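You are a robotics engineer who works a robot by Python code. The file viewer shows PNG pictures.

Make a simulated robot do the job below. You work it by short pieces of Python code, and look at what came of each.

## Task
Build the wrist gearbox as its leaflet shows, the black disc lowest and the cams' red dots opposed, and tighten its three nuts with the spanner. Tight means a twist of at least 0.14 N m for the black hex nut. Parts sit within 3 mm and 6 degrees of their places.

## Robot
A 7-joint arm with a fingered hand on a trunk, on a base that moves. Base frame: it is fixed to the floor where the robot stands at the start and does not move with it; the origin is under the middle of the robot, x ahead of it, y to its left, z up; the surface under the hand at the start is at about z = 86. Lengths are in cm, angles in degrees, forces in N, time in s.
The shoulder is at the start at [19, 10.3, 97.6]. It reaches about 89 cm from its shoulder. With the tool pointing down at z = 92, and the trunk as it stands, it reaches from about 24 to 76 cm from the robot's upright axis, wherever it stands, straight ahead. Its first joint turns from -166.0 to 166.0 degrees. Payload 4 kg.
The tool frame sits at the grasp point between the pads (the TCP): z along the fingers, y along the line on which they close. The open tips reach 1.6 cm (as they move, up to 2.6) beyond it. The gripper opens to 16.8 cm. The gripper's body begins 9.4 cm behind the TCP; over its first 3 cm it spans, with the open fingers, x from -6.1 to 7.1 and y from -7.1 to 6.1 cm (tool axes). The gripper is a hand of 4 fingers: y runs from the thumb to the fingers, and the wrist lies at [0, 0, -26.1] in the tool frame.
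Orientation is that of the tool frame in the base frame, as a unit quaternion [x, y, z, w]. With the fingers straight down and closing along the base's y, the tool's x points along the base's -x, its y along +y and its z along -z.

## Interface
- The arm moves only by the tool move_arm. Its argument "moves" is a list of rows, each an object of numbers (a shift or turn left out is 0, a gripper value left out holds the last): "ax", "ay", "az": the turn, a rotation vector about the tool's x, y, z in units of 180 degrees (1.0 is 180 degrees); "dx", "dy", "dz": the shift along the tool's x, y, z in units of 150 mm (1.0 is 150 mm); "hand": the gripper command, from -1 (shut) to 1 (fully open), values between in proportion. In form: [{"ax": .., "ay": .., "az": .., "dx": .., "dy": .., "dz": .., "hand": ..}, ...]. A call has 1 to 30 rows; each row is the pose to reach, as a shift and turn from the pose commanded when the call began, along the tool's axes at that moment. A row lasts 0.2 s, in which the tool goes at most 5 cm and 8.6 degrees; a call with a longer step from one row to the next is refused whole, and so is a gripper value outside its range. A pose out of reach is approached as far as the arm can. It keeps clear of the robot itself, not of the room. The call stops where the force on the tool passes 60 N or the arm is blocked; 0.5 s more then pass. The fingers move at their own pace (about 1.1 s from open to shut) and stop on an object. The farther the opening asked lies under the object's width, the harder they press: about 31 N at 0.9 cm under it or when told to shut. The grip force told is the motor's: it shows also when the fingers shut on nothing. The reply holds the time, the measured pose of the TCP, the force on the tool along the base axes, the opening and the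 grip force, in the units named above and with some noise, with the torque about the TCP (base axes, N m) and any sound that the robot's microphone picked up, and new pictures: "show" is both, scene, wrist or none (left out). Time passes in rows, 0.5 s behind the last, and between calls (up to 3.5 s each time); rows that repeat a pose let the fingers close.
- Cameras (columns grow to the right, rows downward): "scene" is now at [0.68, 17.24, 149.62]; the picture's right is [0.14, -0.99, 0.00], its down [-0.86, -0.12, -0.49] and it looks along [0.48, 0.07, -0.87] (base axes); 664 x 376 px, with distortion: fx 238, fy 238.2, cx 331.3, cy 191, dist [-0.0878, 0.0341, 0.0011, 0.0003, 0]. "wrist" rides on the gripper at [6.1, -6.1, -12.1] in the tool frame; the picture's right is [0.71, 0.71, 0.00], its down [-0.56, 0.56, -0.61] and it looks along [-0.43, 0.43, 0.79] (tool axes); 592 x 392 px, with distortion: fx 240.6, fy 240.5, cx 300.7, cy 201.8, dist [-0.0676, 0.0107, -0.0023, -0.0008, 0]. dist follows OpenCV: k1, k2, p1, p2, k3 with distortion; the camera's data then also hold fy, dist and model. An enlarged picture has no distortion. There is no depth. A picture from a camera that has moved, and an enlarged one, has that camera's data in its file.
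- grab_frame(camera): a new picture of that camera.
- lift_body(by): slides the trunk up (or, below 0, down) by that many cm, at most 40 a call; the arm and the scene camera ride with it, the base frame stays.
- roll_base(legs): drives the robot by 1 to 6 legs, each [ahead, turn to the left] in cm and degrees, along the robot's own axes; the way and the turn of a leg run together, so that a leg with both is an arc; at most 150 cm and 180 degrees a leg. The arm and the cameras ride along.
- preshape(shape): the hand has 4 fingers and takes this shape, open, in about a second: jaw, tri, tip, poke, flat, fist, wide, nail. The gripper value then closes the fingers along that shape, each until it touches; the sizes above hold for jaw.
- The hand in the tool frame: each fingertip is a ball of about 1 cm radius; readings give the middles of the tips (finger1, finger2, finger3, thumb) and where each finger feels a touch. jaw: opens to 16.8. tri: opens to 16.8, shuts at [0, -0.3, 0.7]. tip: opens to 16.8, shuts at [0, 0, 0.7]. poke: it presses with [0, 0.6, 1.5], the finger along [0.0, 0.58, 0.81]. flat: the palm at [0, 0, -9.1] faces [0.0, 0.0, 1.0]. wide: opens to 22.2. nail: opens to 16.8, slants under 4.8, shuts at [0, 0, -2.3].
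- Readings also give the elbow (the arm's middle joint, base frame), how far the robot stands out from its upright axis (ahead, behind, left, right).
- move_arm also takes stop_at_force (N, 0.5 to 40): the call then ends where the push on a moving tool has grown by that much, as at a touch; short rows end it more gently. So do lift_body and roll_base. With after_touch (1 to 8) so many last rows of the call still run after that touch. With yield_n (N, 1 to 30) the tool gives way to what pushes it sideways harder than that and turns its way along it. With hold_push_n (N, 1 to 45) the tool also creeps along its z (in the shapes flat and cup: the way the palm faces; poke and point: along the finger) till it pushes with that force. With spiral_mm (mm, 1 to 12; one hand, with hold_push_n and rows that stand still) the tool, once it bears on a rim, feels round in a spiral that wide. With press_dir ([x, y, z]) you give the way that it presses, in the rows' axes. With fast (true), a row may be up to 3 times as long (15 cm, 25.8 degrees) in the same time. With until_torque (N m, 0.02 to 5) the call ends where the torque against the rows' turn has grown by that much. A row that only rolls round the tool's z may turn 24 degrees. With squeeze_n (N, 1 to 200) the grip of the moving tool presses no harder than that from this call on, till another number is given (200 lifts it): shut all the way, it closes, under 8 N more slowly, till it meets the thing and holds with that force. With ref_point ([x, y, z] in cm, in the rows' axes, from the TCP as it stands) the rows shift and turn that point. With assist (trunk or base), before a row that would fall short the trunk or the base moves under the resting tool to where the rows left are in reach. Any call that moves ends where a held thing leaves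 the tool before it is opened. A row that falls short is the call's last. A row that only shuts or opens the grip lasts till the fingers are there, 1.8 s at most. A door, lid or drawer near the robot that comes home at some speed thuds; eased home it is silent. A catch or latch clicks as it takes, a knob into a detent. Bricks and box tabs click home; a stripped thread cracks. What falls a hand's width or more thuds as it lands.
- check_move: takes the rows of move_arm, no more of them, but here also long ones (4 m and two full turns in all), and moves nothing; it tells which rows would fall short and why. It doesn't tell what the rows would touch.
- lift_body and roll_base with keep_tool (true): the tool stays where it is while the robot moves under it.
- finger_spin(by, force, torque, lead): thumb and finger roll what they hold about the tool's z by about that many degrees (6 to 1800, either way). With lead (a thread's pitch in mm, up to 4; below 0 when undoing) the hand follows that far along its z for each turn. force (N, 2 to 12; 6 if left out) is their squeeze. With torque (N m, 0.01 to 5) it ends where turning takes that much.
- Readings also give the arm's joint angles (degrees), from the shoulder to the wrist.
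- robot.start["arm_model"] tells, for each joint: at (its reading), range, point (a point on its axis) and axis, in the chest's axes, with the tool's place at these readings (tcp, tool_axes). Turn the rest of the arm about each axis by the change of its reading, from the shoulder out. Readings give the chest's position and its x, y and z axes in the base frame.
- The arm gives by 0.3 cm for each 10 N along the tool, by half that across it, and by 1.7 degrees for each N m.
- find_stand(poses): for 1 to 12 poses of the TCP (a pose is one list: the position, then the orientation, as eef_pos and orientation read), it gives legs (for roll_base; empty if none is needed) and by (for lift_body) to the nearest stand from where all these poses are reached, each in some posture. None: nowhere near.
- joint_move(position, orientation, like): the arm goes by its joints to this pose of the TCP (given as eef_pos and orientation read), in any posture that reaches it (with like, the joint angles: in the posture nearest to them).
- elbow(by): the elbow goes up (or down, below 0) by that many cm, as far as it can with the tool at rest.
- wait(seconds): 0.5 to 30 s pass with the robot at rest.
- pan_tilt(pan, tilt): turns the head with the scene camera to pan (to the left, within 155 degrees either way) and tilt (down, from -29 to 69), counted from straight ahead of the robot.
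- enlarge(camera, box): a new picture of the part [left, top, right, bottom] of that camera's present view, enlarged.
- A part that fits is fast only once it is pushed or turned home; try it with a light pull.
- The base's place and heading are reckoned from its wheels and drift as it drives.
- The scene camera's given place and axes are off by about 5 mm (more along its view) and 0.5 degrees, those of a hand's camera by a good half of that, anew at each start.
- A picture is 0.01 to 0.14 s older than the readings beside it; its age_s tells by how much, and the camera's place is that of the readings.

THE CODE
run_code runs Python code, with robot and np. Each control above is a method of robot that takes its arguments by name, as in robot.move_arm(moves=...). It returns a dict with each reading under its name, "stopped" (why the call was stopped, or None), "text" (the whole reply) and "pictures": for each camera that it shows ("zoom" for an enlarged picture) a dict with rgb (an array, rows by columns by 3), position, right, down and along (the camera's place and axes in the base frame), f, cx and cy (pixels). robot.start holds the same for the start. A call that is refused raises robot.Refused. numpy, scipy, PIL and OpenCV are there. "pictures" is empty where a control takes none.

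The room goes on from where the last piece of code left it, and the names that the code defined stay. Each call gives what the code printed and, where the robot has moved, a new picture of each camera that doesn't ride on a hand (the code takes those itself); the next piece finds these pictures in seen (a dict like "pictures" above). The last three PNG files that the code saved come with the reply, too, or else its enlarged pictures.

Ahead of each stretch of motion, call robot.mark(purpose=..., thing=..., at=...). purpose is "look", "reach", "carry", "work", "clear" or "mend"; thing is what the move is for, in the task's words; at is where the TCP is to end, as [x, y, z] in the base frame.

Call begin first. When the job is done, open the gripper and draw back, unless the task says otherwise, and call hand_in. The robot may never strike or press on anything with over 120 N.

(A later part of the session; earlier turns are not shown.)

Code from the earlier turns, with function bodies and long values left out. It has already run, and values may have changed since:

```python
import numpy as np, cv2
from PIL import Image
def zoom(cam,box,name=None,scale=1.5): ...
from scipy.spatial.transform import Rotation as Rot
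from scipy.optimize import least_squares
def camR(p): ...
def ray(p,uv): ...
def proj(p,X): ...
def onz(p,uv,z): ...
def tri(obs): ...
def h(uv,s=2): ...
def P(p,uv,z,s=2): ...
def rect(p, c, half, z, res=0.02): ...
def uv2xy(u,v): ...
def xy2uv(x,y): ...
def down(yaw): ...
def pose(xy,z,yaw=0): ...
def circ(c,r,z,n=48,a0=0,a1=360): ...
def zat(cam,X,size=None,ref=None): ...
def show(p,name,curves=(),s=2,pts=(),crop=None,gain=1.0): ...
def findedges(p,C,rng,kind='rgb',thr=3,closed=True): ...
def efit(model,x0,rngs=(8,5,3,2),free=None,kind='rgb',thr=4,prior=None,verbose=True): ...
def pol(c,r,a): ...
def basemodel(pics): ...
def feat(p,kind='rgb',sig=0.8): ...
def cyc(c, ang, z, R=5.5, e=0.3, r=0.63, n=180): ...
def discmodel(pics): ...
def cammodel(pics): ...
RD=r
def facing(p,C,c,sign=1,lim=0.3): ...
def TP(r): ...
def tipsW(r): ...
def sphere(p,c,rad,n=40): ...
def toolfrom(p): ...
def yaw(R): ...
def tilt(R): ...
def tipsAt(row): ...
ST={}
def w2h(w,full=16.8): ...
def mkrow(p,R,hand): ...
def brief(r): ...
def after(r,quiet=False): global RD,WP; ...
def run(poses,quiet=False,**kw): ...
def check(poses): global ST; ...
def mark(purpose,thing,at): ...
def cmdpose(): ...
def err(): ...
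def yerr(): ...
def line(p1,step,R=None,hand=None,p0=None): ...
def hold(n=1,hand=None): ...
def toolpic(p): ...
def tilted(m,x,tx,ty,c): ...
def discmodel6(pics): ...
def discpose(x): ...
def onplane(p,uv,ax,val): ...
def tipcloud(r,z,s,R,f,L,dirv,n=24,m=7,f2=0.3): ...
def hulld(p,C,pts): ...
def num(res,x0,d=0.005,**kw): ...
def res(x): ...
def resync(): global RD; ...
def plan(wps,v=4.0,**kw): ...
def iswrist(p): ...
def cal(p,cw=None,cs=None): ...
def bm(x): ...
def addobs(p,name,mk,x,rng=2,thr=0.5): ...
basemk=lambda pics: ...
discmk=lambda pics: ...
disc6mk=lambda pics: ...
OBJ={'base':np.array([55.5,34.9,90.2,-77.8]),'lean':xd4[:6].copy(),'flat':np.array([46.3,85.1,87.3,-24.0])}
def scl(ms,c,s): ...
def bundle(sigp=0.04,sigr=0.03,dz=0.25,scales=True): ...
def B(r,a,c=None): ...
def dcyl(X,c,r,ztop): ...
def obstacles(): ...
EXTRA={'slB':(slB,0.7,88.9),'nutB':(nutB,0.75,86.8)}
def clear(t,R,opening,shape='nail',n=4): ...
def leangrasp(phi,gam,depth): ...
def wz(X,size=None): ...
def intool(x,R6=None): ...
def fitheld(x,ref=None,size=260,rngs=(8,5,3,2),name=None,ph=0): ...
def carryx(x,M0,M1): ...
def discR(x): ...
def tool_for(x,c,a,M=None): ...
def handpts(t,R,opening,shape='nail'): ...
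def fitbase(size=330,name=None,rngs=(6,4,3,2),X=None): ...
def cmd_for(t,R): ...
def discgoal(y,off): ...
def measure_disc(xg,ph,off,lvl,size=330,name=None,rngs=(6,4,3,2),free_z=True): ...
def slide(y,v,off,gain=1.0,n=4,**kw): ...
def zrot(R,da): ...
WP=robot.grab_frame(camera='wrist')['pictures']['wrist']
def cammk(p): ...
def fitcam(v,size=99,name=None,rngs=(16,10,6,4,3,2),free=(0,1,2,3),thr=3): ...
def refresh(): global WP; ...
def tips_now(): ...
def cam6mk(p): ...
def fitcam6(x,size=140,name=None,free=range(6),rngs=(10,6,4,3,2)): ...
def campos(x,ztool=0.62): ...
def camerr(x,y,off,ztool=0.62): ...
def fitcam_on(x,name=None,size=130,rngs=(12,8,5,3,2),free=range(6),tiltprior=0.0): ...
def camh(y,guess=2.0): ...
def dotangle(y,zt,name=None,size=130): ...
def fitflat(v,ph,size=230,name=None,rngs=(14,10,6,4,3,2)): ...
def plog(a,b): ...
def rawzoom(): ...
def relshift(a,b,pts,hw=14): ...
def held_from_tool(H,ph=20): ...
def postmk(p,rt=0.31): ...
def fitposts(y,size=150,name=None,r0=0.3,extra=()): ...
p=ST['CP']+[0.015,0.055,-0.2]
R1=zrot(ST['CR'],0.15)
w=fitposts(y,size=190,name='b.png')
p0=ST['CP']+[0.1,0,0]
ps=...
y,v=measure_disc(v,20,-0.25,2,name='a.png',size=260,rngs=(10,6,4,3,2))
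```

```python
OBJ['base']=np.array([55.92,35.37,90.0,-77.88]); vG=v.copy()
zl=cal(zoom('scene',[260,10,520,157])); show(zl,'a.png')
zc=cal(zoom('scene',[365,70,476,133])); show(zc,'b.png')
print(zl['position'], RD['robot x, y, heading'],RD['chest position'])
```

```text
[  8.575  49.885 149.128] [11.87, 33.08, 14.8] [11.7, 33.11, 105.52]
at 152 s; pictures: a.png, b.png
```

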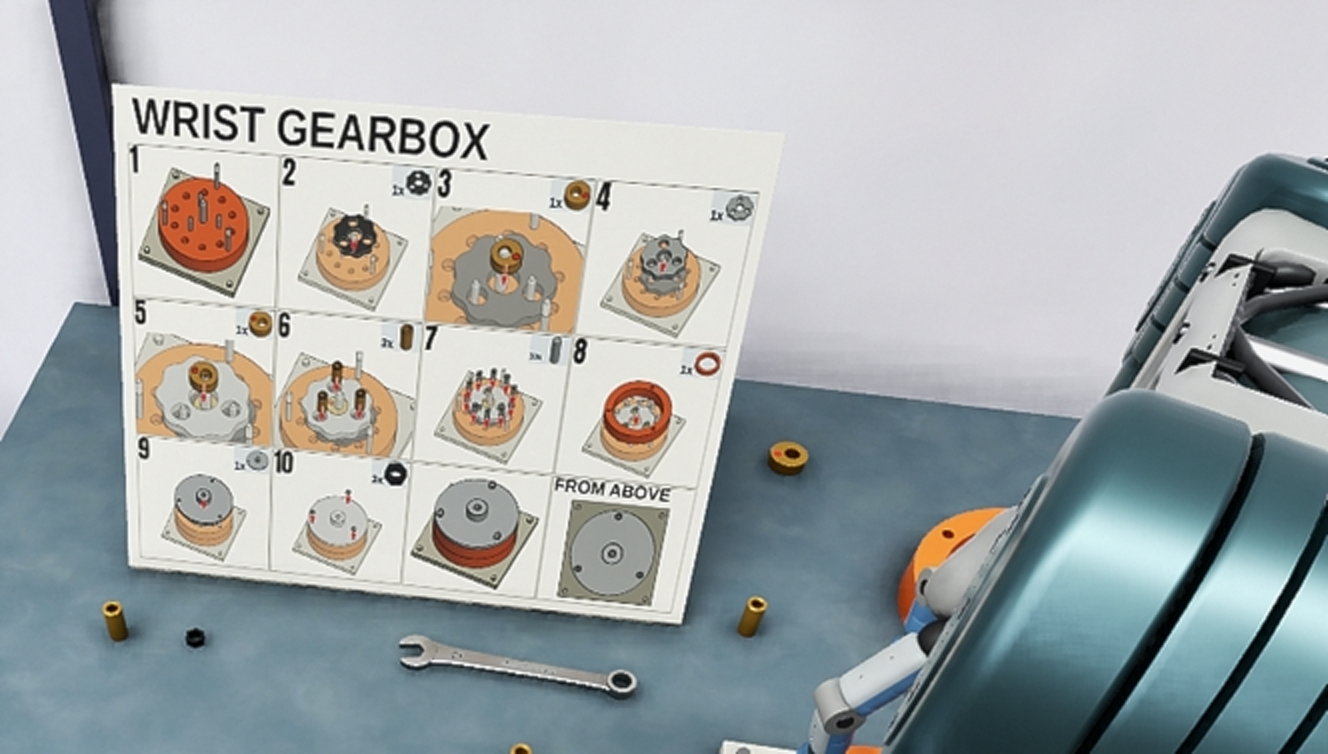

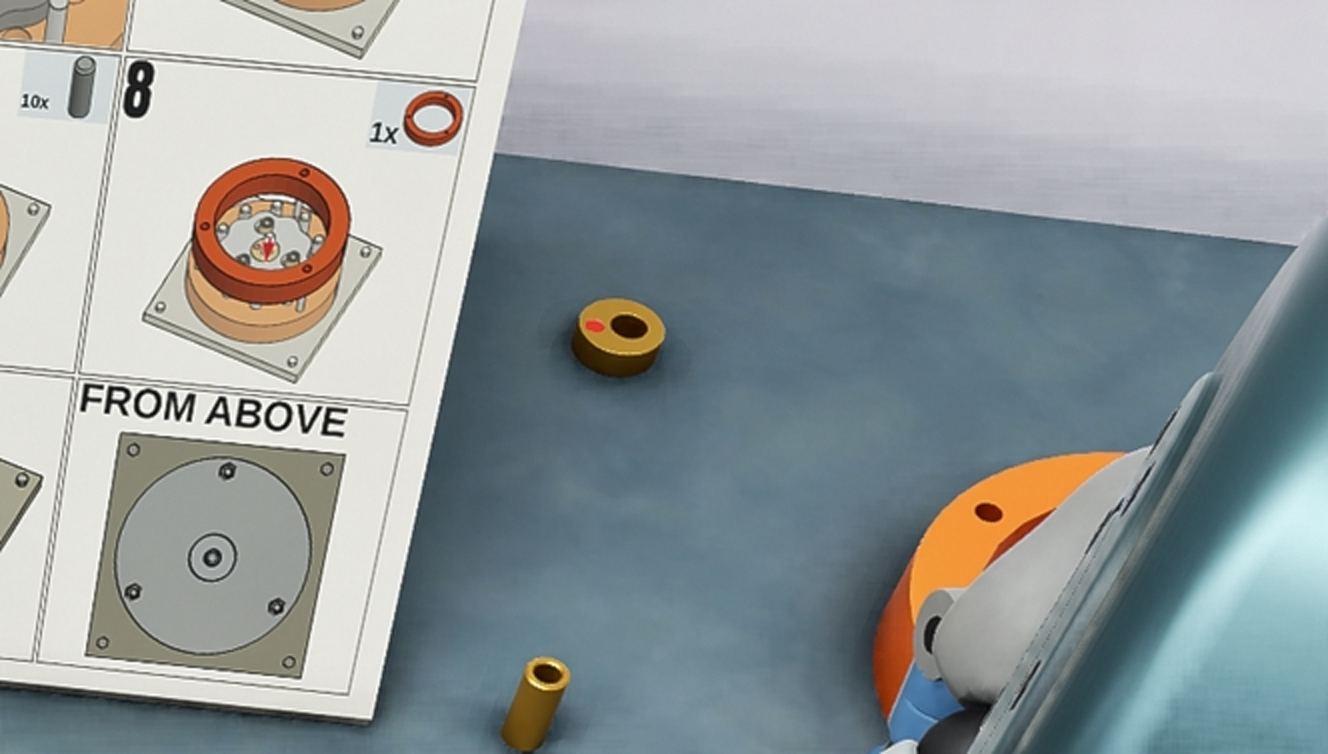

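```python
cor=np.array([h([128,566]),h([682,622]),h([784,133]),h([112,84])])
def leaf(q):
    x0,y0,a,W,H,lean=q; u=np.array([np.cos(np.radians(a)),np.sin(np.radians(a)),0]); n=np.array([-u[1],u[0],0])
    up=np.sin(np.radians(lean))*n+np.cos(np.radians(lean))*np.array([0,0,1]); o=np.array([x0,y0,86.4])
    return np.array([o,o+W*u,o+W*u+H*up,o+H*up])
s=least_squares(lambda q:(proj(zl,leaf(q))-cor).ravel(),[62,92,-76,41,32,20]); print(s.x,s.fun); LEAF=leaf(s.x); print(LEAF)
print('back edge',P(zc,[495,153],86.05),P(zc,[1298,243],86.05))
vc=efit(cammk(zc),[*P(zc,[620,327],87.08)[:2],87.08,100],free=(0,1,3),rngs=(10,6,4,3,2),thr=3); print(vc)
show(zc,'b.png',[m[1] for m in cammk(zc)(vc)],crop=(450,200,800,450))
print('sleeve C',P(zc,[546,673],88.85),P(zc,[523,738],86.05))
print(robot.start['arm_model'])
```

```text
[ 62.597  92.964 -75.254  42.229  30.129  31.043] [-0.068 -0.218 -0.182  0.179  0.16  -0.364  0.046  0.407]
[[ 62.597  92.964  86.4  ]
 [ 73.346  52.126  86.4  ]
 [ 88.371  56.08  112.214]
 [ 77.622  96.919 112.214]]
back edge [103.282  55.44   86.05 ] [109.514  27.094  86.05 ]
fit n 104 med|r| 0.23 inl 0.99
[ 94.049  48.921  87.08  109.916]
sleeve C [74.679 47.534 88.85 ] [74.662 47.439 86.05 ]
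{'at': [-38.35, 14.48, -18.52, 105.97, 0.1, 92.55, -66.23], 'range': [[-164.0, 164.0], [-135.0, 135.0], [-84.0, 118.0], [2.0, 147.0], [-84.0, 84.0], [-115.0, 115.0], [-172.0, 172.0]], 'point': [[6.0, -0.01, -15.97], [19.02, 10.29, -7.97], [19.02, 10.29, 0.01], [14.52, 8.29, 26.02], [33.7, 16.78, 30.55], [40.54, 19.79, 30.88], [40.54, 19.79, 23.88]], 'axis': [[0.0, 0.0001, -1.0], [0.0, 0.0001, -1.0], [-0.4047, 0.9145, 0.0001], [-0.4047, 0.9145, 0.0001], [0.0407, 0.0181, -0.999], [-0.403, 0.9152, 0.0002], [-0.0001, 0.0002, -1.0]], 'slides': [False, False, False, False, False, False, False], 'tcp': [40.54, 19.8, 4.81], 'tool_axes': [[-1.0, 0.0, 0.0001], [0.0, 1.0, 0.0002], [-0.0001, 0.0002, -1.0]]}
at 152 s; pictures: b.png
```

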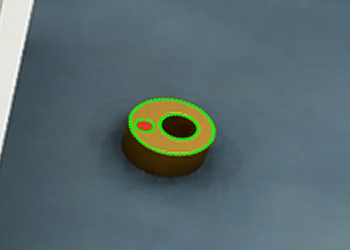

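```python
def leanR(yw,dirdeg,lean):
    ax=np.array([np.sin(np.radians(dirdeg)),-np.cos(np.radians(dirdeg)),0])
    return Rot.from_rotvec(ax*np.radians(lean))*down(yw)
print(leanR(0,0,10).apply([0,0,1]))
for lean in (0,4,6,8,12,15,18):
    R=leanR(-140,40,lean); pos=[94.05,48.92,87.7]
    a=robot.find_stand(poses=[pos+list(R.as_quat())]); print(lean,a['text'][:200].replace('\n',' | '))
sc=cal(robot.grab_frame(camera='scene')['pictures']['scene'])
zb=cal(zoom('scene',[280,190,600,371])); show(zb,'a.png')
```

```text
[ 0.174  0.    -0.985]
0 legs: [[0.0, -18.4], [23.72, 0.0], [0.0, 18.4]] | by: -20.0
4 legs: [[0.0, -18.4], [23.72, 0.0], [0.0, 18.4]] | by: -20.0
6 legs: [[0.0, -18.4], [23.72, 0.0], [0.0, 18.4]] | by: -20.0
8 legs: [[0.0, -18.4], [23.72, 0.0], [0.0, 18.4]] | by: -20.0
12 legs: [[22.5, 0.0]] | by: -20.0
15 legs: [[22.5, 0.0]] | by: -20.0
18 legs: [[22.5, 0.0]] | by: -20.0
at 152 s; pictures: scene, a.png
```

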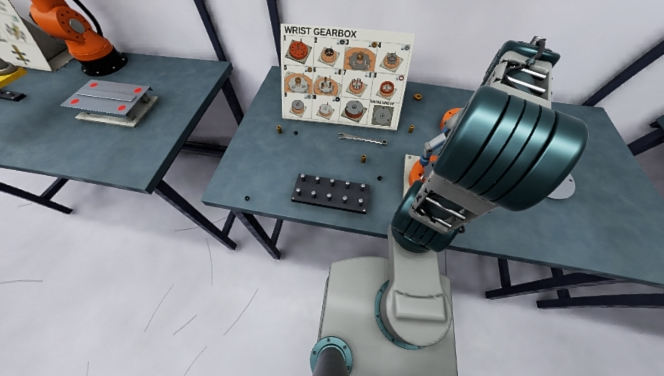

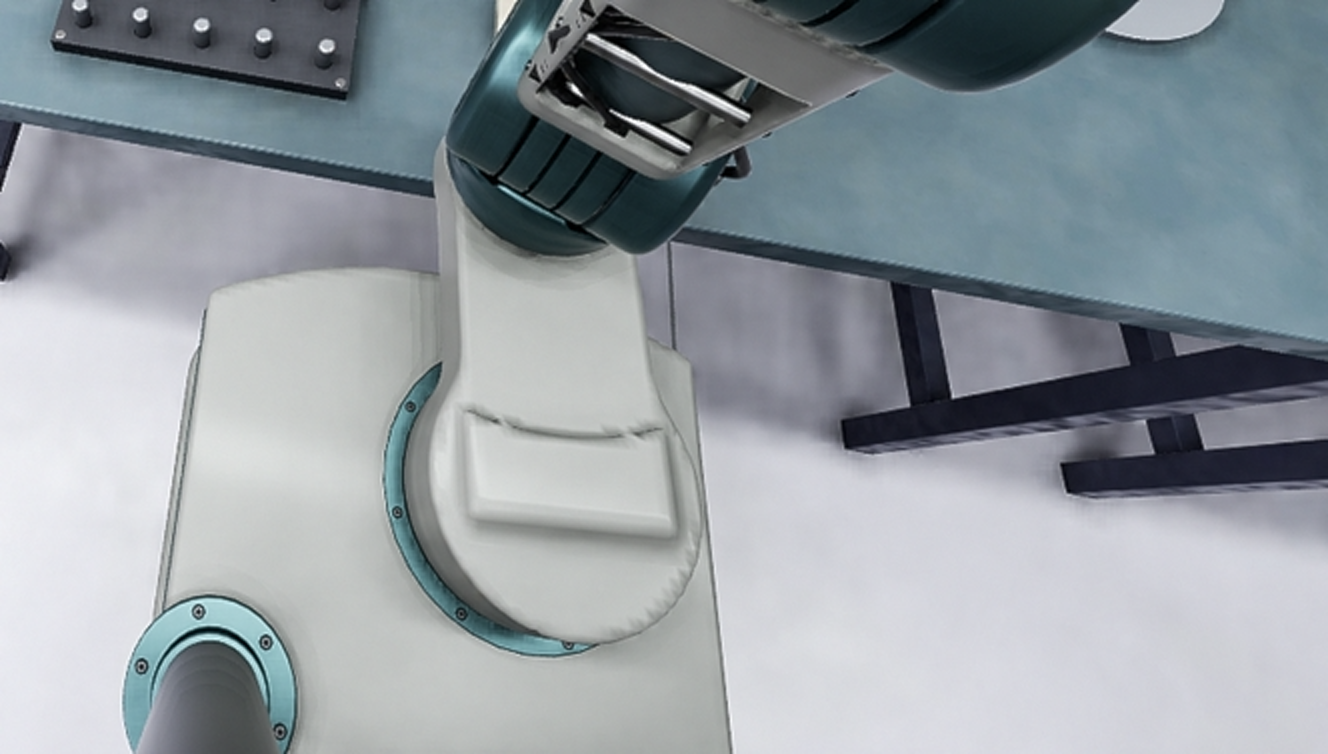

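```python
e0,e1=P(zb,[0,103],86.05),P(zb,[1328,345],86.05); u=(e1-e0)[:2]; u/=np.linalg.norm(u); nn=np.array([-u[1],u[0]]); print(e0,e1,nn)
for z in (80,84,86,88):
    print(z,[round(float((e0[:2]-P(zb,q,z)[:2])@nn),1) for q in([212,292],[290,271],[360,267],[438,272],[690,362])], P(zb,[360,267],z))
# teal ring round joint 1
ring=np.array([h(q) for q in([440,365],[400,400],[383,470],[395,550],[440,615],[520,655],[580,653])])
for z in (80,84,86,88,90):
    X=onz(zb,ring,z)[:,:2]; s=least_squares(lambda q:np.hypot(*(X-q[:2]).T)-q[2],[17,34,8]); print(z,s.x)
ch=np.array(RD['chest position']); ax=np.array(RD['chest axes']); print('j1',ch+6*ax[0])
for shift in (0,3,4):
  for lean,dr in ((0,40),(4,40),(6,40),(8,40),(10,40),(12,40),(15,35),(18,35),(15,10)):
    R=leanR(dr-180,dr,lean); pos=np.array([94.05,48.92,87.7])-shift*ax[0]
    t=robot.check_move(moves=[mkrow(pos+[0,0,12],R,None),mkrow(pos+[0,0,4],R,None),mkrow(pos,R,None)])['text'].split('\n')[0]; print(shift,lean,dr,t[:260])
```

```text
[27.963 75.168 86.05 ] [ 46.294 -11.637  86.05 ] [0.978 0.207]
80 [9.1, 6.5, 5.2, 4.5, 7.4] [28.626 46.789 80.   ]
84 [9.9, 7.5, 6.3, 5.6, 8.4] [27.466 46.968 84.   ]
86 [10.4, 8.0, 6.9, 6.2, 8.8] [26.886 47.057 86.   ]
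88 [10.8, 8.5, 7.4, 6.8, 9.3] [26.306 47.147 88.   ]
80 [18.717 32.537  9.003]
84 [18.13  33.541  8.482]
86 [17.836 34.043  8.221]
88 [17.543 34.545  7.961]
90 [17.25  35.046  7.7  ]
j1 [ 17.5    34.647 105.521]
0 0 40 would fall short: row 1, 2, 3 (row 1: the arm can't take that pose from this posture; short by 9.5 cm and 18.0 degrees; no clear posture reaches the last pose from here; it does with the base 10.0 cm ahead and 0.0 to the left; it does with the tool turned by [
0 4 40 would fall short: row 1, 2, 3 (row 1: the arm can't take that pose from this posture; short by 12.0 cm and 23.0 degrees; no clear posture reaches the last pose from here; it does with the base 10.0 cm ahead and 0.0 to the left; it does with the tool turned by 
0 6 40 would fall short: row 1, 2, 3 (row 1: the arm can't take that pose from this posture; short by 11.8 cm and 22.0 degrees; no clear posture reaches the last pose from here; it does with the base 10.0 cm ahead and 0.0 to the left; it does with the tool turned by 
0 8 40 would fall short: row 1, 2, 3 (row 1: the arm can't take that pose from this posture; short by 11.3 cm and 21.0 degrees; no clear posture reaches the last pose from here; it does with the base 10.0 cm ahead and 0.0 to the left; it does with the tool turned by 
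0 10 40 would fall short: row 1, 2, 3 (row 1: the arm can't take that pose from this posture; short by 10.9 cm and 21.0 degrees; no clear posture reaches the last pose from here; it does with the base 10.0 cm ahead and 0.0 to the left; it does with the tool turned by 
0 12 40 would fall short: row 1, 2, 3 (row 1: the arm can't take that pose from this posture; short by 10.2 cm and 19.0 degrees; no clear posture reaches the last pose from here; it does with the base 10.0 cm ahead and 0.0 to the left; it does with the tool turned by 
0 15 35 would fall short: row 1, 2, 3 (row 1: the arm can't take that pose from this posture; short by 8.2 cm and 16.0 degrees; the last pose is in reach with the trunk moved by 5.0 cm; with assist the robot looks for a place from which the rows are in reach)
0 18 35 would fall short: row 1, 2 (row 1: the arm can't take that pose from this posture; short by 6.6 cm and 13.0 degrees; another posture of the arm reaches the last pose; with assist the robot looks for a place from which the rows are in reach)
0 15 10 would fall short: row 1, 2 (row 1: the arm can't take that pose from this posture; short by 3.2 cm and 8.0 degrees; another posture of the arm reaches the last pose; with assist the robot looks for a place from which the rows are in reach)
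3 0 40 would fall short: row 1, 2, 3 (row 1: the arm can't take that pose from this posture; short by 6.7 cm and 13.0 degrees; no clear posture reaches the last pose from here; it does with the base 10.0 cm ahead and 0.0 to the left; it does with the tool turned by [
3 4 40 would fall short: row 1, 2, 3 (row 1: the arm can't take that pose from this posture; short by 8.9 cm and 18.0 degrees; no clear posture reaches the last pose from here; it does with the base 10.0 cm ahead and 0.0 to the left; it does with the tool turned by [
3 6 40 would fall short: row 1, 2, 3 (row 1: the arm can't take that pose from this posture; short by 8.5 cm and 18.0 degrees; no clear posture reaches the last pose from here; it does with the base 10.0 cm ahead and 0.0 to the left; it does with the tool turned by [
3 8 40 would fall short: row 1, 2, 3 (row 1: the arm can't take that pose from this posture; short by 8.1 cm and 17.0 degrees; the last pose is in reach with the trunk moved by 5.0 cm; with assist the robot looks for a place from which the rows are in reach)
3 10 40 would fall short: row 1, 2 (row 1: the arm can't take that pose from this posture; short by 7.4 cm and 15.0 degrees; another posture of the arm reaches the last pose; with assist the robot looks for a place from which the rows are in reach)
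3 12 40 would fall short: row 1, 2 (row 1: the arm can't take that pose from this posture; short by 6.7 cm and 14.0 degrees; another posture of the arm reaches the last pose; with assist the robot looks for a place from which the rows are in reach)
3 15 35 would fall short: row 1 (row 1: the arm can't take that pose from this posture; short by 3.9 cm and 8.0 degrees; another posture of the arm reaches the last pose; with assist the robot looks for a place from which the rows are in reach)
3 18 35 would fall short: row 1 (row 1: the arm can't take that pose from this posture; short by 1.4 cm and 3.0 degrees; another posture of the arm reaches the last pose; with assist the robot looks for a place from which the rows are in reach)
3 15 10 every row is in reach
4 0 40 would fall short: row 1, 2, 3 (row 1: the arm can't take that pose from this posture; short by 5.6 cm and 11.0 degrees; no clear posture reaches the last pose from here; it does with the base 10.0 cm ahead and 0.0 to the left; it does with the tool turned by [
4 4 40 would fall short: row 1, 2, 3 (row 1: the arm can't take that pose from this posture; short by 7.9 cm and 17.0 degrees; no clear posture reaches the last pose from here; it does with the base 10.0 cm ahead and 0.0 to the left; it does with the tool turned by [
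4 6 40 would fall short: row 1, 2, 3 (row 1: the arm can't take that pose from this posture; short by 7.5 cm and 16.0 degrees; the last pose is in reach with the trunk moved by 5.0 cm; with assist the robot looks for a place from which the rows are in reach)
4 8 40 would fall short: row 1, 2 (row 1: the arm can't take that pose from this posture; short by 6.9 cm and 15.0 degrees; another posture of the arm reaches the last pose; with assist the robot looks for a place from which the rows are in reach)
4 10 40 would fall short: row 1, 2 (row 1: the arm can't take that pose from this posture; short by 6.2 cm and 13.0 degrees; another posture of the arm reaches the last pose; with assist the robot looks for a place from which the rows are in reach)
4 12 40 would fall short: row 1, 2 (row 1: the arm can't take that pose from this posture; short by 5.2 cm and 11.0 degrees; another posture of the arm reaches the last pose; with assist the robot looks for a place from which the rows are in reach)
4 15 35 would fall short: row 1 (row 1: the arm can't take that pose from this posture; short by 2.5 cm and 6.0 degrees; another posture of the arm reaches the last pose; with assist the robot looks for a place from which the rows are in reach)
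4 18 35 every row is in reach
4 15 10 every row is in reach
at 152 s; pictures: scene
```

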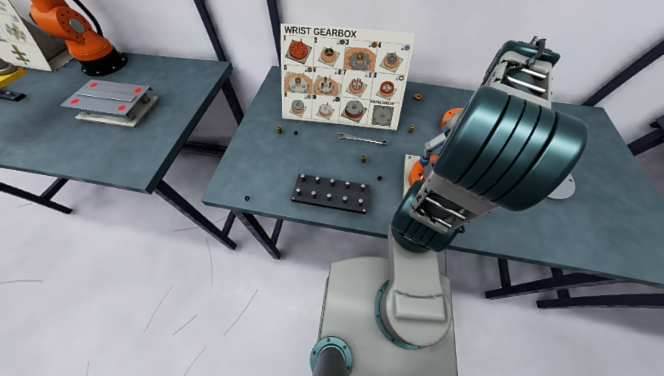

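```python
AM=robot.start['arm_model']
def fk(q,chest=None,axes=None):
    chest=np.array(RD['chest position']) if chest is None else np.array(chest); A=np.array(RD['chest axes'] if axes is None else axes).T
    Rm=np.eye(3); tm=np.zeros(3); pts=[]; axs=[]
    for i in range(7):
        p=np.array(AM['point'][i]); a=np.array(AM['axis'][i]); a=a/np.linalg.norm(a)
        pts.append(Rm@p+tm); axs.append(Rm@a)
        Ri=Rot.from_rotvec(a*np.radians(q[i]-AM['at'][i])).as_matrix(); tm=Rm@(p-Ri@p)+tm; Rm=Rm@Ri
    tcp=Rm@np.array(AM['tcp'])+tm; T=Rm@np.array(AM['tool_axes']).T
    return chest+A@tcp,Rot.from_matrix(A@T),chest+np.array(pts)@A.T,np.array(axs)@A.T
t,R,J,Ax=fk(RD['joint angles']); print(t,yaw(R),tilt(R),ST['M'][0]); print(J)
RG=np.array(AM['range'])
def ik(t,R,q0=None,chest=None,w0=0.003):
    q0=np.array(RD['joint angles'] if q0 is None else q0,float)
    def f(q):
        a,b,_,_=fk(q,chest); return np.r_[a-t,np.degrees((b*R.inv()).as_rotvec())*0.5,w0*(q-q0)]
    s=least_squares(f,np.clip(q0,RG[:,0]+.01,RG[:,1]-.01),bounds=(RG[:,0],RG[:,1])); return s.x,np.linalg.norm(s.fun[:6])
ch=np.array(RD['chest position']); ax=np.array(RD['chest axes'])
for shift,up in ((0,5),(4,5),(4.5,5),(5,5),(4.5,0)):
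  for lean,dr in ((0,20),(4,20),(6,20),(8,20),(10,20),(8,40),(10,40),(15,20)):
    R=leanR(dr-180,dr,lean); c2=ch+shift*ax[0]+[0,0,up]
    q,e=ik(np.array([94.05,48.92,87.7]),R,[0,0,50,60,0,60,0],c2); q2,e2=ik(np.array([94.05,48.92,87.7])-R.apply([0,0,4]),R,[0,0,50,60,0,60,0],c2)
    print(shift,up,lean,dr,np.round(q),'%.2f'%e,'| hover4 %.2f'%e2,np.round(q2[3]))
```

```text
[55.74  35.508 99.08 ] -63.64336022970696 [-0.109 -0.046] [55.929 35.676 99.033]
[[ 17.504  34.636  89.551]
 [ 33.297  39.751  97.551]
 [ 33.297  39.752 105.531]
 [ 28.107  40.713 131.472]
 [ 48.871  36.847 127.686]
 [ 55.784  35.53  125.15 ]
 [ 55.77   35.522 118.15 ]]
0 5 0 20 [ 4.  0. 79. 15.  0. 80. 81.] 4.46 | hover4 4.71 15.0
0 5 4 20 [ 5.  0. 79. 15. -2. 78. 82.] 3.13 | hover4 3.19 15.0
0 5 6 20 [ 5.  0. 79. 15. -3. 76. 83.] 2.48 | hover4 2.44 15.0
0 5 8 20 [ 5.  0. 79. 15. -5. 75. 84.] 1.83 | hover4 1.69 16.0
0 5 10 20 [ 5.  0. 79. 16. -6. 74. 85.] 1.18 | hover4 0.94 16.0
0 5 8 40 [  6.   1.  78.  18. -13.  74.  71.] 2.29 | hover4 2.28 19.0
0 5 10 40 [  7.   1.  78.  19. -16.  72.  73.] 1.79 | hover4 1.72 21.0
0 5 15 20 [ 3.  3. 71. 32. -7. 62. 84.] 0.01 | hover4 0.01 40.0
4 5 0 20 [ 4.  0. 79. 15.  0. 84. 80.] 1.51 | hover4 1.78 15.0
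4 5 4 20 [ 5.  1. 78. 17. -4. 81. 84.] 0.20 | hover4 0.30 18.0
4 5 6 20 [ 2.  4. 70. 32. -4. 72. 82.] 0.01 | hover4 0.01 33.0
4 5 8 20 [ 1.  6. 65. 41. -4. 65. 82.] 0.01 | hover4 0.01 43.0
4 5 10 20 [-1.  8. 62. 48. -4. 60. 81.] 0.00 | hover4 0.00 50.0
4 5 8 40 [  4.   4.  68.  36. -12.  69.  68.] 0.01 | hover4 0.01 37.0
4 5 10 40 [  3.   6.  64.  44. -13.  63.  67.] 0.01 | hover4 0.01 45.0
4 5 15 20 [-2. 11. 55. 61. -5. 49. 81.] 0.00 | hover4 0.00 64.0
4.5 5 0 20 [ 4.  0. 79. 15.  0. 85. 80.] 1.14 | hover4 1.42 15.0
4.5 5 4 20 [ 3.  3. 73. 26. -3. 77. 82.] 0.02 | hover4 0.03 24.0
4.5 5 6 20 [ 1.  6. 67. 38. -3. 69. 82.] 0.01 | hover4 0.01 38.0
4.5 5 8 20 [-0.  7. 63. 45. -4. 64. 81.] 0.00 | hover4 0.00 47.0
4.5 5 10 20 [-1.  9. 60. 51. -4. 59. 81.] 0.00 | hover4 0.00 54.0
4.5 5 8 40 [  3.   5.  65.  41. -11.  66.  67.] 0.01 | hover4 0.01 42.0
4.5 5 10 40 [  3.   7.  62.  47. -12.  62.  66.] 0.00 | hover4 0.01 49.0
4.5 5 15 20 [-3. 12. 54. 63. -5. 48. 80.] 0.00 | hover4 0.00 67.0
5 5 0 20 [ 4.  0. 79. 15.  0. 85. 80.] 0.77 | hover4 1.05 15.0
5 5 4 20 [ 1.  5. 69. 33. -3. 73. 81.] 0.01 | hover4 0.01 32.0
5 5 6 20 [ 0.  7. 65. 42. -3. 67. 81.] 0.01 | hover4 0.01 43.0
5 5 8 20 [-1.  8. 61. 49. -4. 62. 81.] 0.00 | hover4 0.00 50.0
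5 5 10 20 [-2. 10. 58. 54. -4. 57. 81.] 0.00 | hover4 0.00 56.0
5 5 8 40 [  2.   6.  63.  46. -10.  64.  66.] 0.00 | hover4 0.01 46.0
5 5 10 40 [  2.   8.  60.  51. -11.  60.  66.] 0.00 | hover4 0.00 52.0
5 5 15 20 [-3. 13. 53. 66. -5. 47. 80.] 0.00 | hover4 0.00 69.0
4.5 0 0 20 [ 4.  0. 74. 15.  0. 89. 80.] 1.52 | hover4 2.05 15.0
4.5 0 4 20 [ 5.  0. 72. 19. -7. 85. 86.] 0.26 | hover4 0.60 13.0
4.5 0 6 20 [ 3.  3. 65. 32. -5. 77. 84.] 0.01 | hover4 0.07 26.0
4.5 0 8 20 [ 1.  6. 60. 41. -5. 71. 83.] 0.01 | hover4 0.01 40.0
4.5 0 10 20 [ 0.  7. 56. 48. -5. 66. 82.] 0.00 | hover4 0.01 48.0
4.5 0 8 40 [  5.   3.  63.  35. -16.  74.  72.] 0.02 | hover4 0.25 31.0
4.5 0 10 40 [  4.   5.  59.  43. -16.  69.  71.] 0.01 | hover4 0.02 40.0
4.5 0 15 20 [-2. 10. 50. 61. -6. 54. 82.] 0.00 | hover4 0.00 63.0
at 152 s; pictures: none, as the robot has not moved
```

```python
zw=cal(zoom('scene',[420,20,664,158])); 
t,R,J,Ax=fk(RD['joint angles'])
cur=[np.array([J[5]+Ax[5]*s for s in np.arange(-7,7.1,1)]),np.array([J[3]+Ax[3]*s for s in np.arange(-9,9.1,1)]),np.array([J[4]+Ax[5]*s for s in np.arange(-7,7.1,1)]),np.array([J[6]+Ax[5]*s for s in np.arange(-7,7.1,1)])]
im=show(zw,None); 
for c in cur:
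    for i,q in enumerate((proj(zw,c)+0.5)*2-0.5): cv2.circle(im,(int(q[0]),int(q[1])),5 if i==len(c)//2 else 3,(255,0,0),-1)
Image.fromarray(im).save('a.png')
```

```text
at 152 s; pictures: a.png
```

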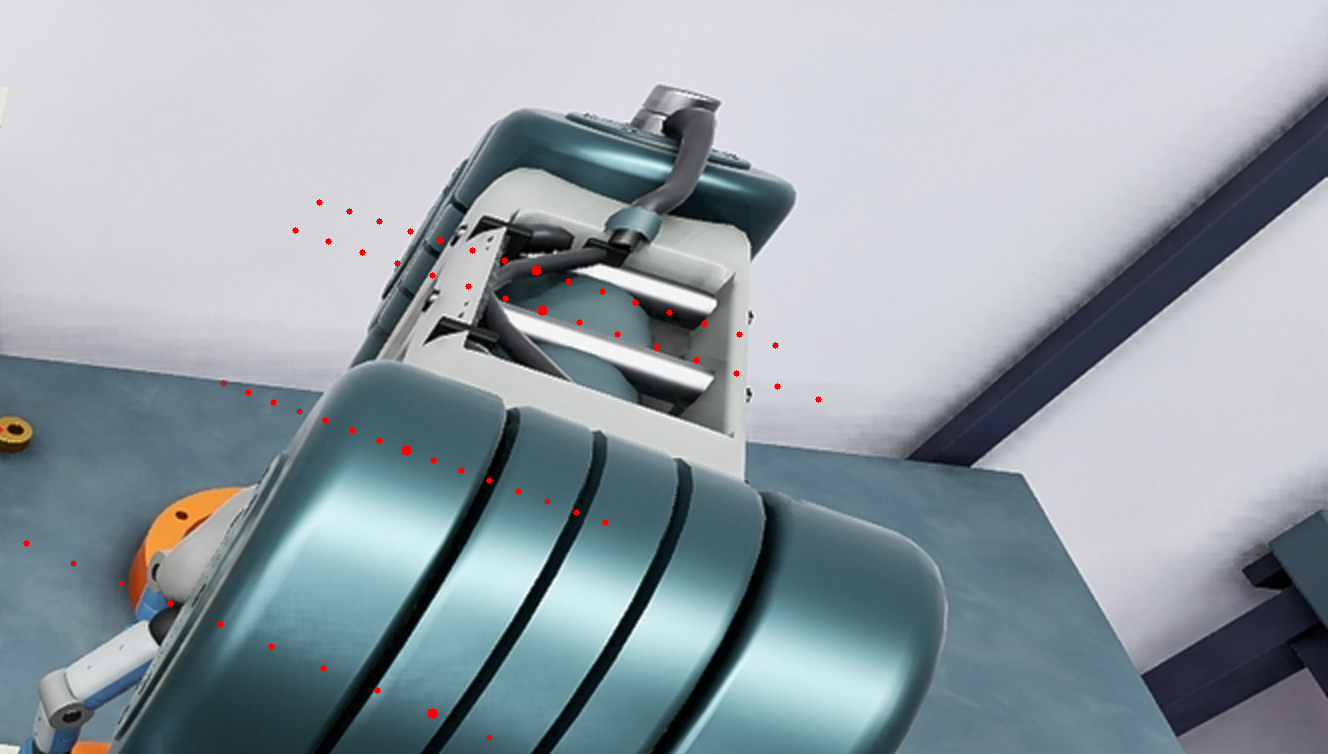

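```python
mark('reach','second cam',[94.05,48.9,87.7])
r=robot.roll_base(legs=[[4.5,0]]); after(r); resync(); print(r['robot x, y, heading'])
after(robot.preshape(shape='tip')); ST['hand']=1.0; resync()
y,v=measure_disc(vG,20,-0.25,2,name='a.png',size=260,rngs=(14,10,6,4,3,2))
```

```text
t 152.7 stop: None | tcp [60.168 36.736 98.994] yaw -63.55 tilt [-0.097  0.045] err [ 4.177  1.018 -0.006] trunk [-54.0, 5.0]
    {'ft_force': [0.1, -0.5, -0.3], 'ft_torque': [0.0, -0.01, 0.04], 'grip_width': 11.95, 'finger_force': 0.1, 'joint angles': [-3.1, 28.4, -19.2, 129.1, 0.2, 70.3, -37.2], 'stops so far': '2, the hardest at 103 N'}
   resync cmd [60.291 36.906 99.032] yaw -63.47 tilt [-0.173 -0.028] meas-cmd [-0.122 -0.17  -0.038]
[16.48, 34.04, 14.7]
t 153.6 stop: None | tcp [60.268 36.714 98.883] yaw -63.47 tilt [-0.213 -0.063] err [-0.023 -0.191 -0.15 ] trunk [-54.0, 5.0]
    {'ft_force': [0.2, -0.2, 0.2], 'ft_torque': [-0.01, -0.04, -0.03], 'grip_width': 16.73, 'finger_force': 0.0, 'joint angles': [-3.1, 28.5, -19.3, 129.2, 0.1, 70.2, -37.1], 'stops so far': '2, the hardest at 103 N'}
   resync cmd [60.26  36.946 99.037] yaw -63.47 tilt [-0.169 -0.026] meas-cmd [ 0.008 -0.232 -0.155]
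base [ 55.913  35.307  89.91  -77.817] disc [ 55.895  35.534  91.849 -77.658] | off goal [ 0.034 -0.018] |e| 0.039 ang 0.16 h 1.939
at 154 s; pictures: scene, a.png
```

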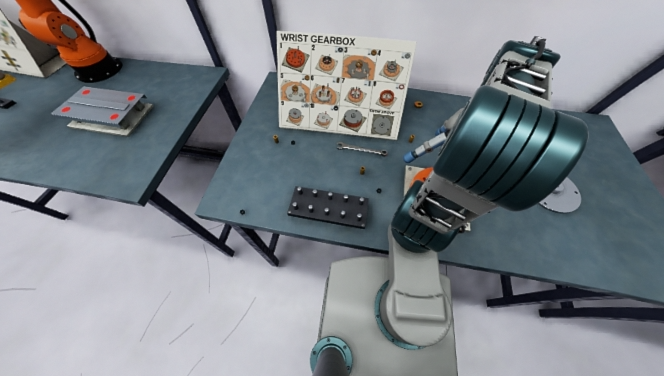

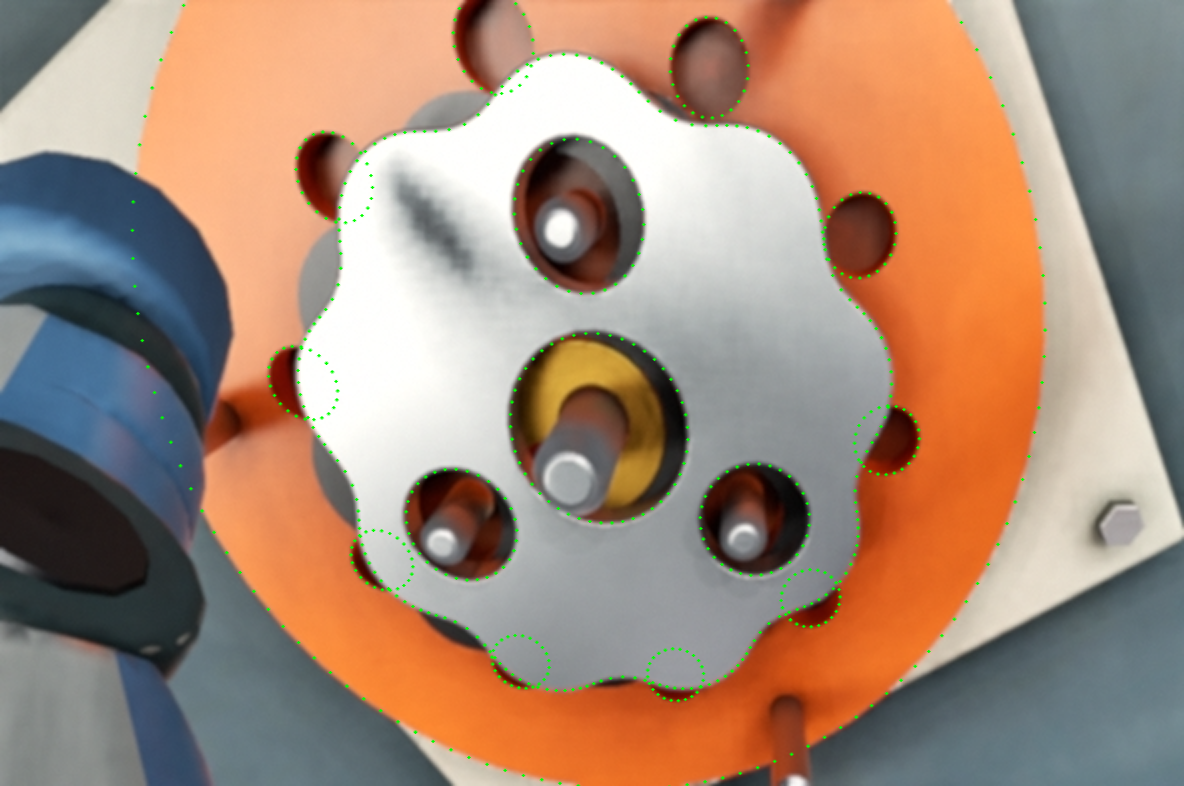

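```python
LU=(LEAF[1]-LEAF[0]); LW=np.linalg.norm(LU); LU/=LW; LN=np.array([-LU[1],LU[0],0])
def dleaf(X):
    "distance to the leaflet, taken as a wedge that fills the room behind the sheet"
    d=X-LEAF[0]; a=d@LU; b=d@LN; c=d[:,2]; bt,ct=(LEAF[3]-LEAF[0])@LN,(LEAF[3]-LEAF[0])[2]
    T=np.array([[0,0],[bt,ct],[bt+6,0]],np.float32)
    e=np.array([max(0,-cv2.pointPolygonTest(T,(float(p),float(q)),True)) for p,q in zip(b,c)])
    return np.hypot(e,np.maximum(0,np.maximum(-a,a-LW)))
def bodypts(t,R):
    P_=[[0,0,z,7.5] for z in(-13,-16)]+[[0,0,z,5.0] for z in(-19,-22,-26)]+[[6.1,-6.1,-13.5,3.0]]
    P_=np.array(P_); return t+R.apply(P_[:,:3]),P_[:,3]
def pathcheck(ps,opening=None,shape='tip',every=1,skip=()):
    worst={}
    for i,(p,R,hd) in enumerate(ps):
        op=opening if opening is not None else (16.8*(hd+1)/2 if hd is not None else RD['grip_width'])
        X=handpts(p,R,op,shape); Bp,rb=bodypts(p,R)
        d={k:float(dcyl(X,*o).min()-1.2) for k,o in obstacles().items() if k not in skip}
        d['leaf']=float(min((dleaf(X)-1.3).min(),(dleaf(Bp)-rb).min()))
        for k,val in d.items():
            if k not in worst or val<worst[k][0]: worst[k]=(round(val,2),i)
    print(sorted(worst.items(),key=lambda kv:kv[1][0])[:6])
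EXTRA.update({'ring':((80.3,27),8.3,89.7),'slC':((74.68,47.5),0.7,88.9),'slA':((56.1,90),0.7,88.9),'nutA':((57.7,84.4),0.75,86.8),'nutC':((28.9,86.4),0.75,86.8)})
RC=leanR(45,45,10); cam2=np.array([94.05,48.92,87.08])
hov=np.r_[cam2[:2],87.7]-RC.apply([0,0,4.0])
ps=plan([([80,39,97.5],leanR(10,30,5),w2h(5.2)),(hov,RC,w2h(5.2))],v=4,w=8,blend=4)
ps=[(p,R,w2h(5.2)) for p,R,hd in ps]
print(len(ps),hov); pathcheck(ps); check(ps); check(ps+line(np.r_[cam2[:2],87.6],1,R=RC,p0=hov))
```

```text
16 [93.559 48.429 91.639]
[('leaf', (2.0, 15)), ('stud0', (2.39, 3)), ('shaft', (2.94, 0)), ('ring', (3.18, 13)), ('table', (3.68, 15)), ('post1', (5.0, 1))]
16 rows: every row is in reach
21 rows: every row is in reach
at 154 s; pictures: scene
```

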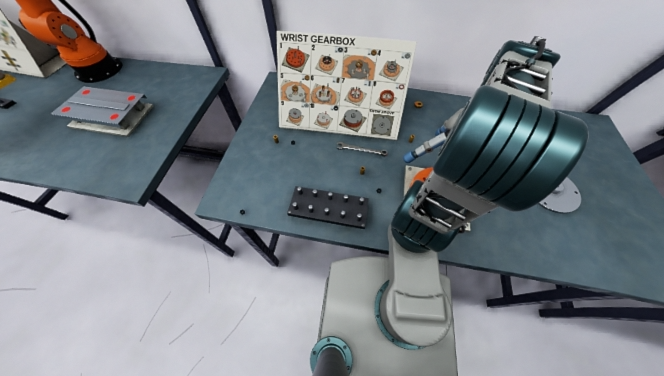

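```python
zg=cal(zoom('scene',[130,0,400,153])); show(zg,'a.png')
zg2=cal(zoom('scene',[120,60,330,240])); show(zg2,'b.png')
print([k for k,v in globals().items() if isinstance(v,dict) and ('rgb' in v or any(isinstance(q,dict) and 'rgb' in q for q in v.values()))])
```

```text
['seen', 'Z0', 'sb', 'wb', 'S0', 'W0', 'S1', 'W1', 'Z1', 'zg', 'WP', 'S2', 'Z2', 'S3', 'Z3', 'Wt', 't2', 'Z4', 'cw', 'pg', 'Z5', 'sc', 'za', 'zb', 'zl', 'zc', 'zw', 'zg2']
at 154 s; pictures: a.png, b.png
```

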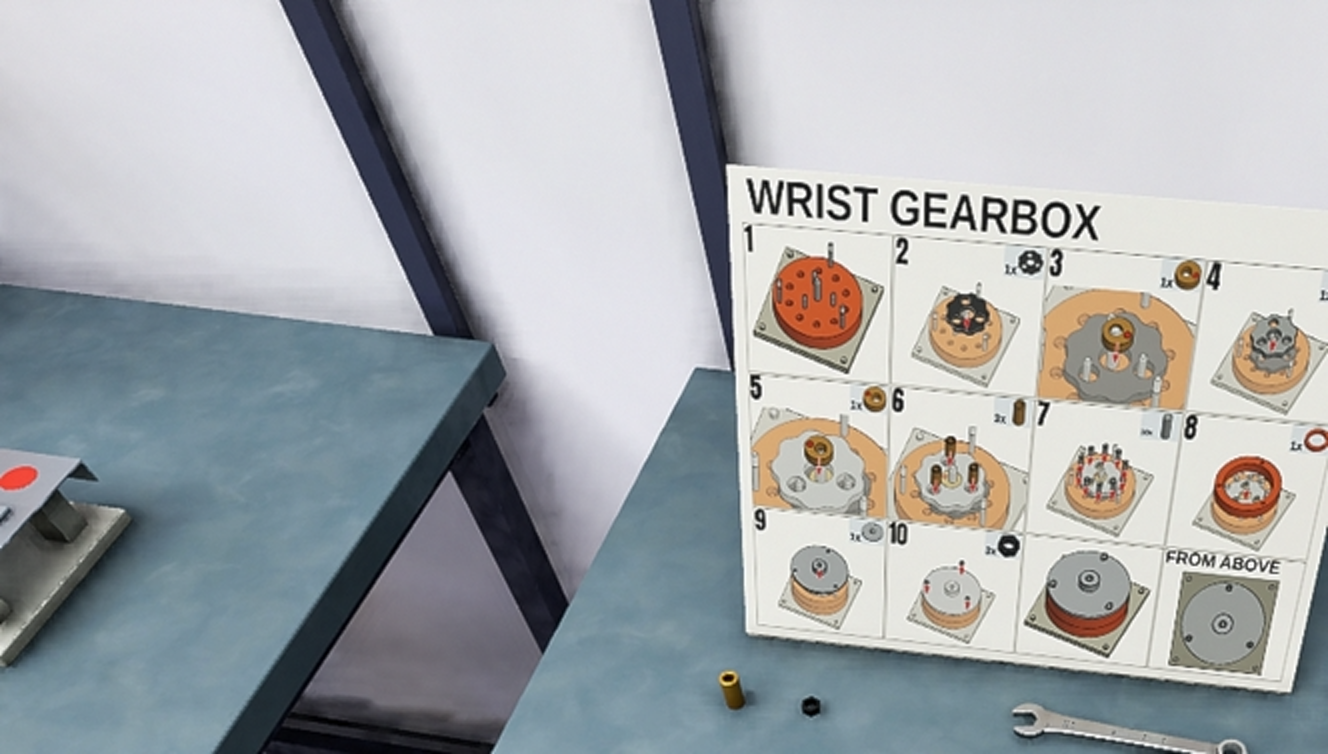

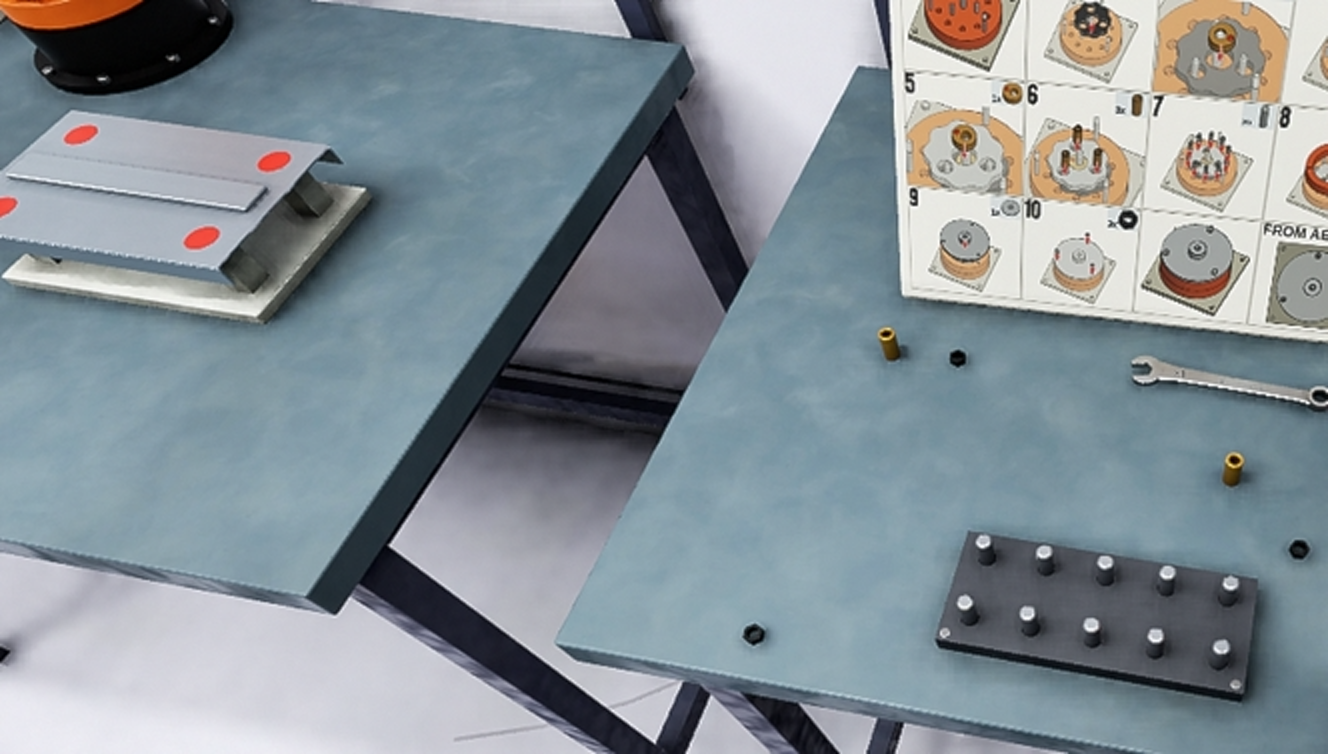

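```python
b0=np.array([103.282,55.44]); nb=np.array([0.977,0.215])
for q in([600,425],[600,405],[600,380],[600,365]):
    X=P(zg2,q,0); print(q,X,(X[:2]-b0)@nb)
X=handpts(np.r_[cam2[:2],87.7],RC,5,'tip'); print(((X[:,:2]-b0)@nb).max()+1.2)
X=handpts(hov,RC,5,'tip'); print(((X[:,:2]-b0)@nb).max()+1.2)
```

```text
[600, 425] [ 77.291 188.558   0.   ] 3.227178427537156
[600, 405] [ 81.352 191.729   0.   ] 7.876656541918214
[600, 380] [ 86.582 195.813   0.   ] 13.863989380221946
[600, 365] [ 89.805 198.329   0.   ] 17.5537874385364
0.9690037428782864
0.3835514935542277
at 154 s; pictures: none, as the robot has not moved
```

```python
r=run(ps)
print(RD['fingertips'])
vc=fitcam(np.r_[cam2,110],size=110,name='a.png',rngs=(30,20,12,6,4,3,2)); print(vc)
vc2=fitcam(np.r_[vc[:2],87.06,vc[3]],size=110,free=(0,1,3),rngs=(12,6,4,3,2)); print(vc2)
show(WP,'b.png')
```

```text
t 157.3 stop: None | tcp [93.494 48.24  91.617] yaw 45.24 tilt [6.968 6.926] err [-0.065 -0.189 -0.022] trunk [-54.0, 5.0]
    {'ft_force': [-0.1, 0.3, 0.3], 'ft_torque': [0.02, 0.01, -0.02], 'grip_width': 5.23, 'finger_force': 0.1, 'joint angles': [9.1, 1.0, 58.0, 37.6, -25.8, 75.5, -104.9], "joints allow a turn about the tool's z of": [270.0, -80.0], 'stops so far': '2, the hardest at 103 N'}
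[[12.51, -0.01, -1.34], [-0.04, 3.53, 0.67], [-12.39, 0.01, -1.31], [0.0, -3.68, 0.69]]
fit n 103 med|r| 0.51 inl 0.57
[ 94.135  48.798  87.342 111.883]
fit n 100 med|r| 1.14 inl 0.35
[ 94.145  48.998  87.06  113.292]
at 157 s; pictures: scene, a.png, b.png
```

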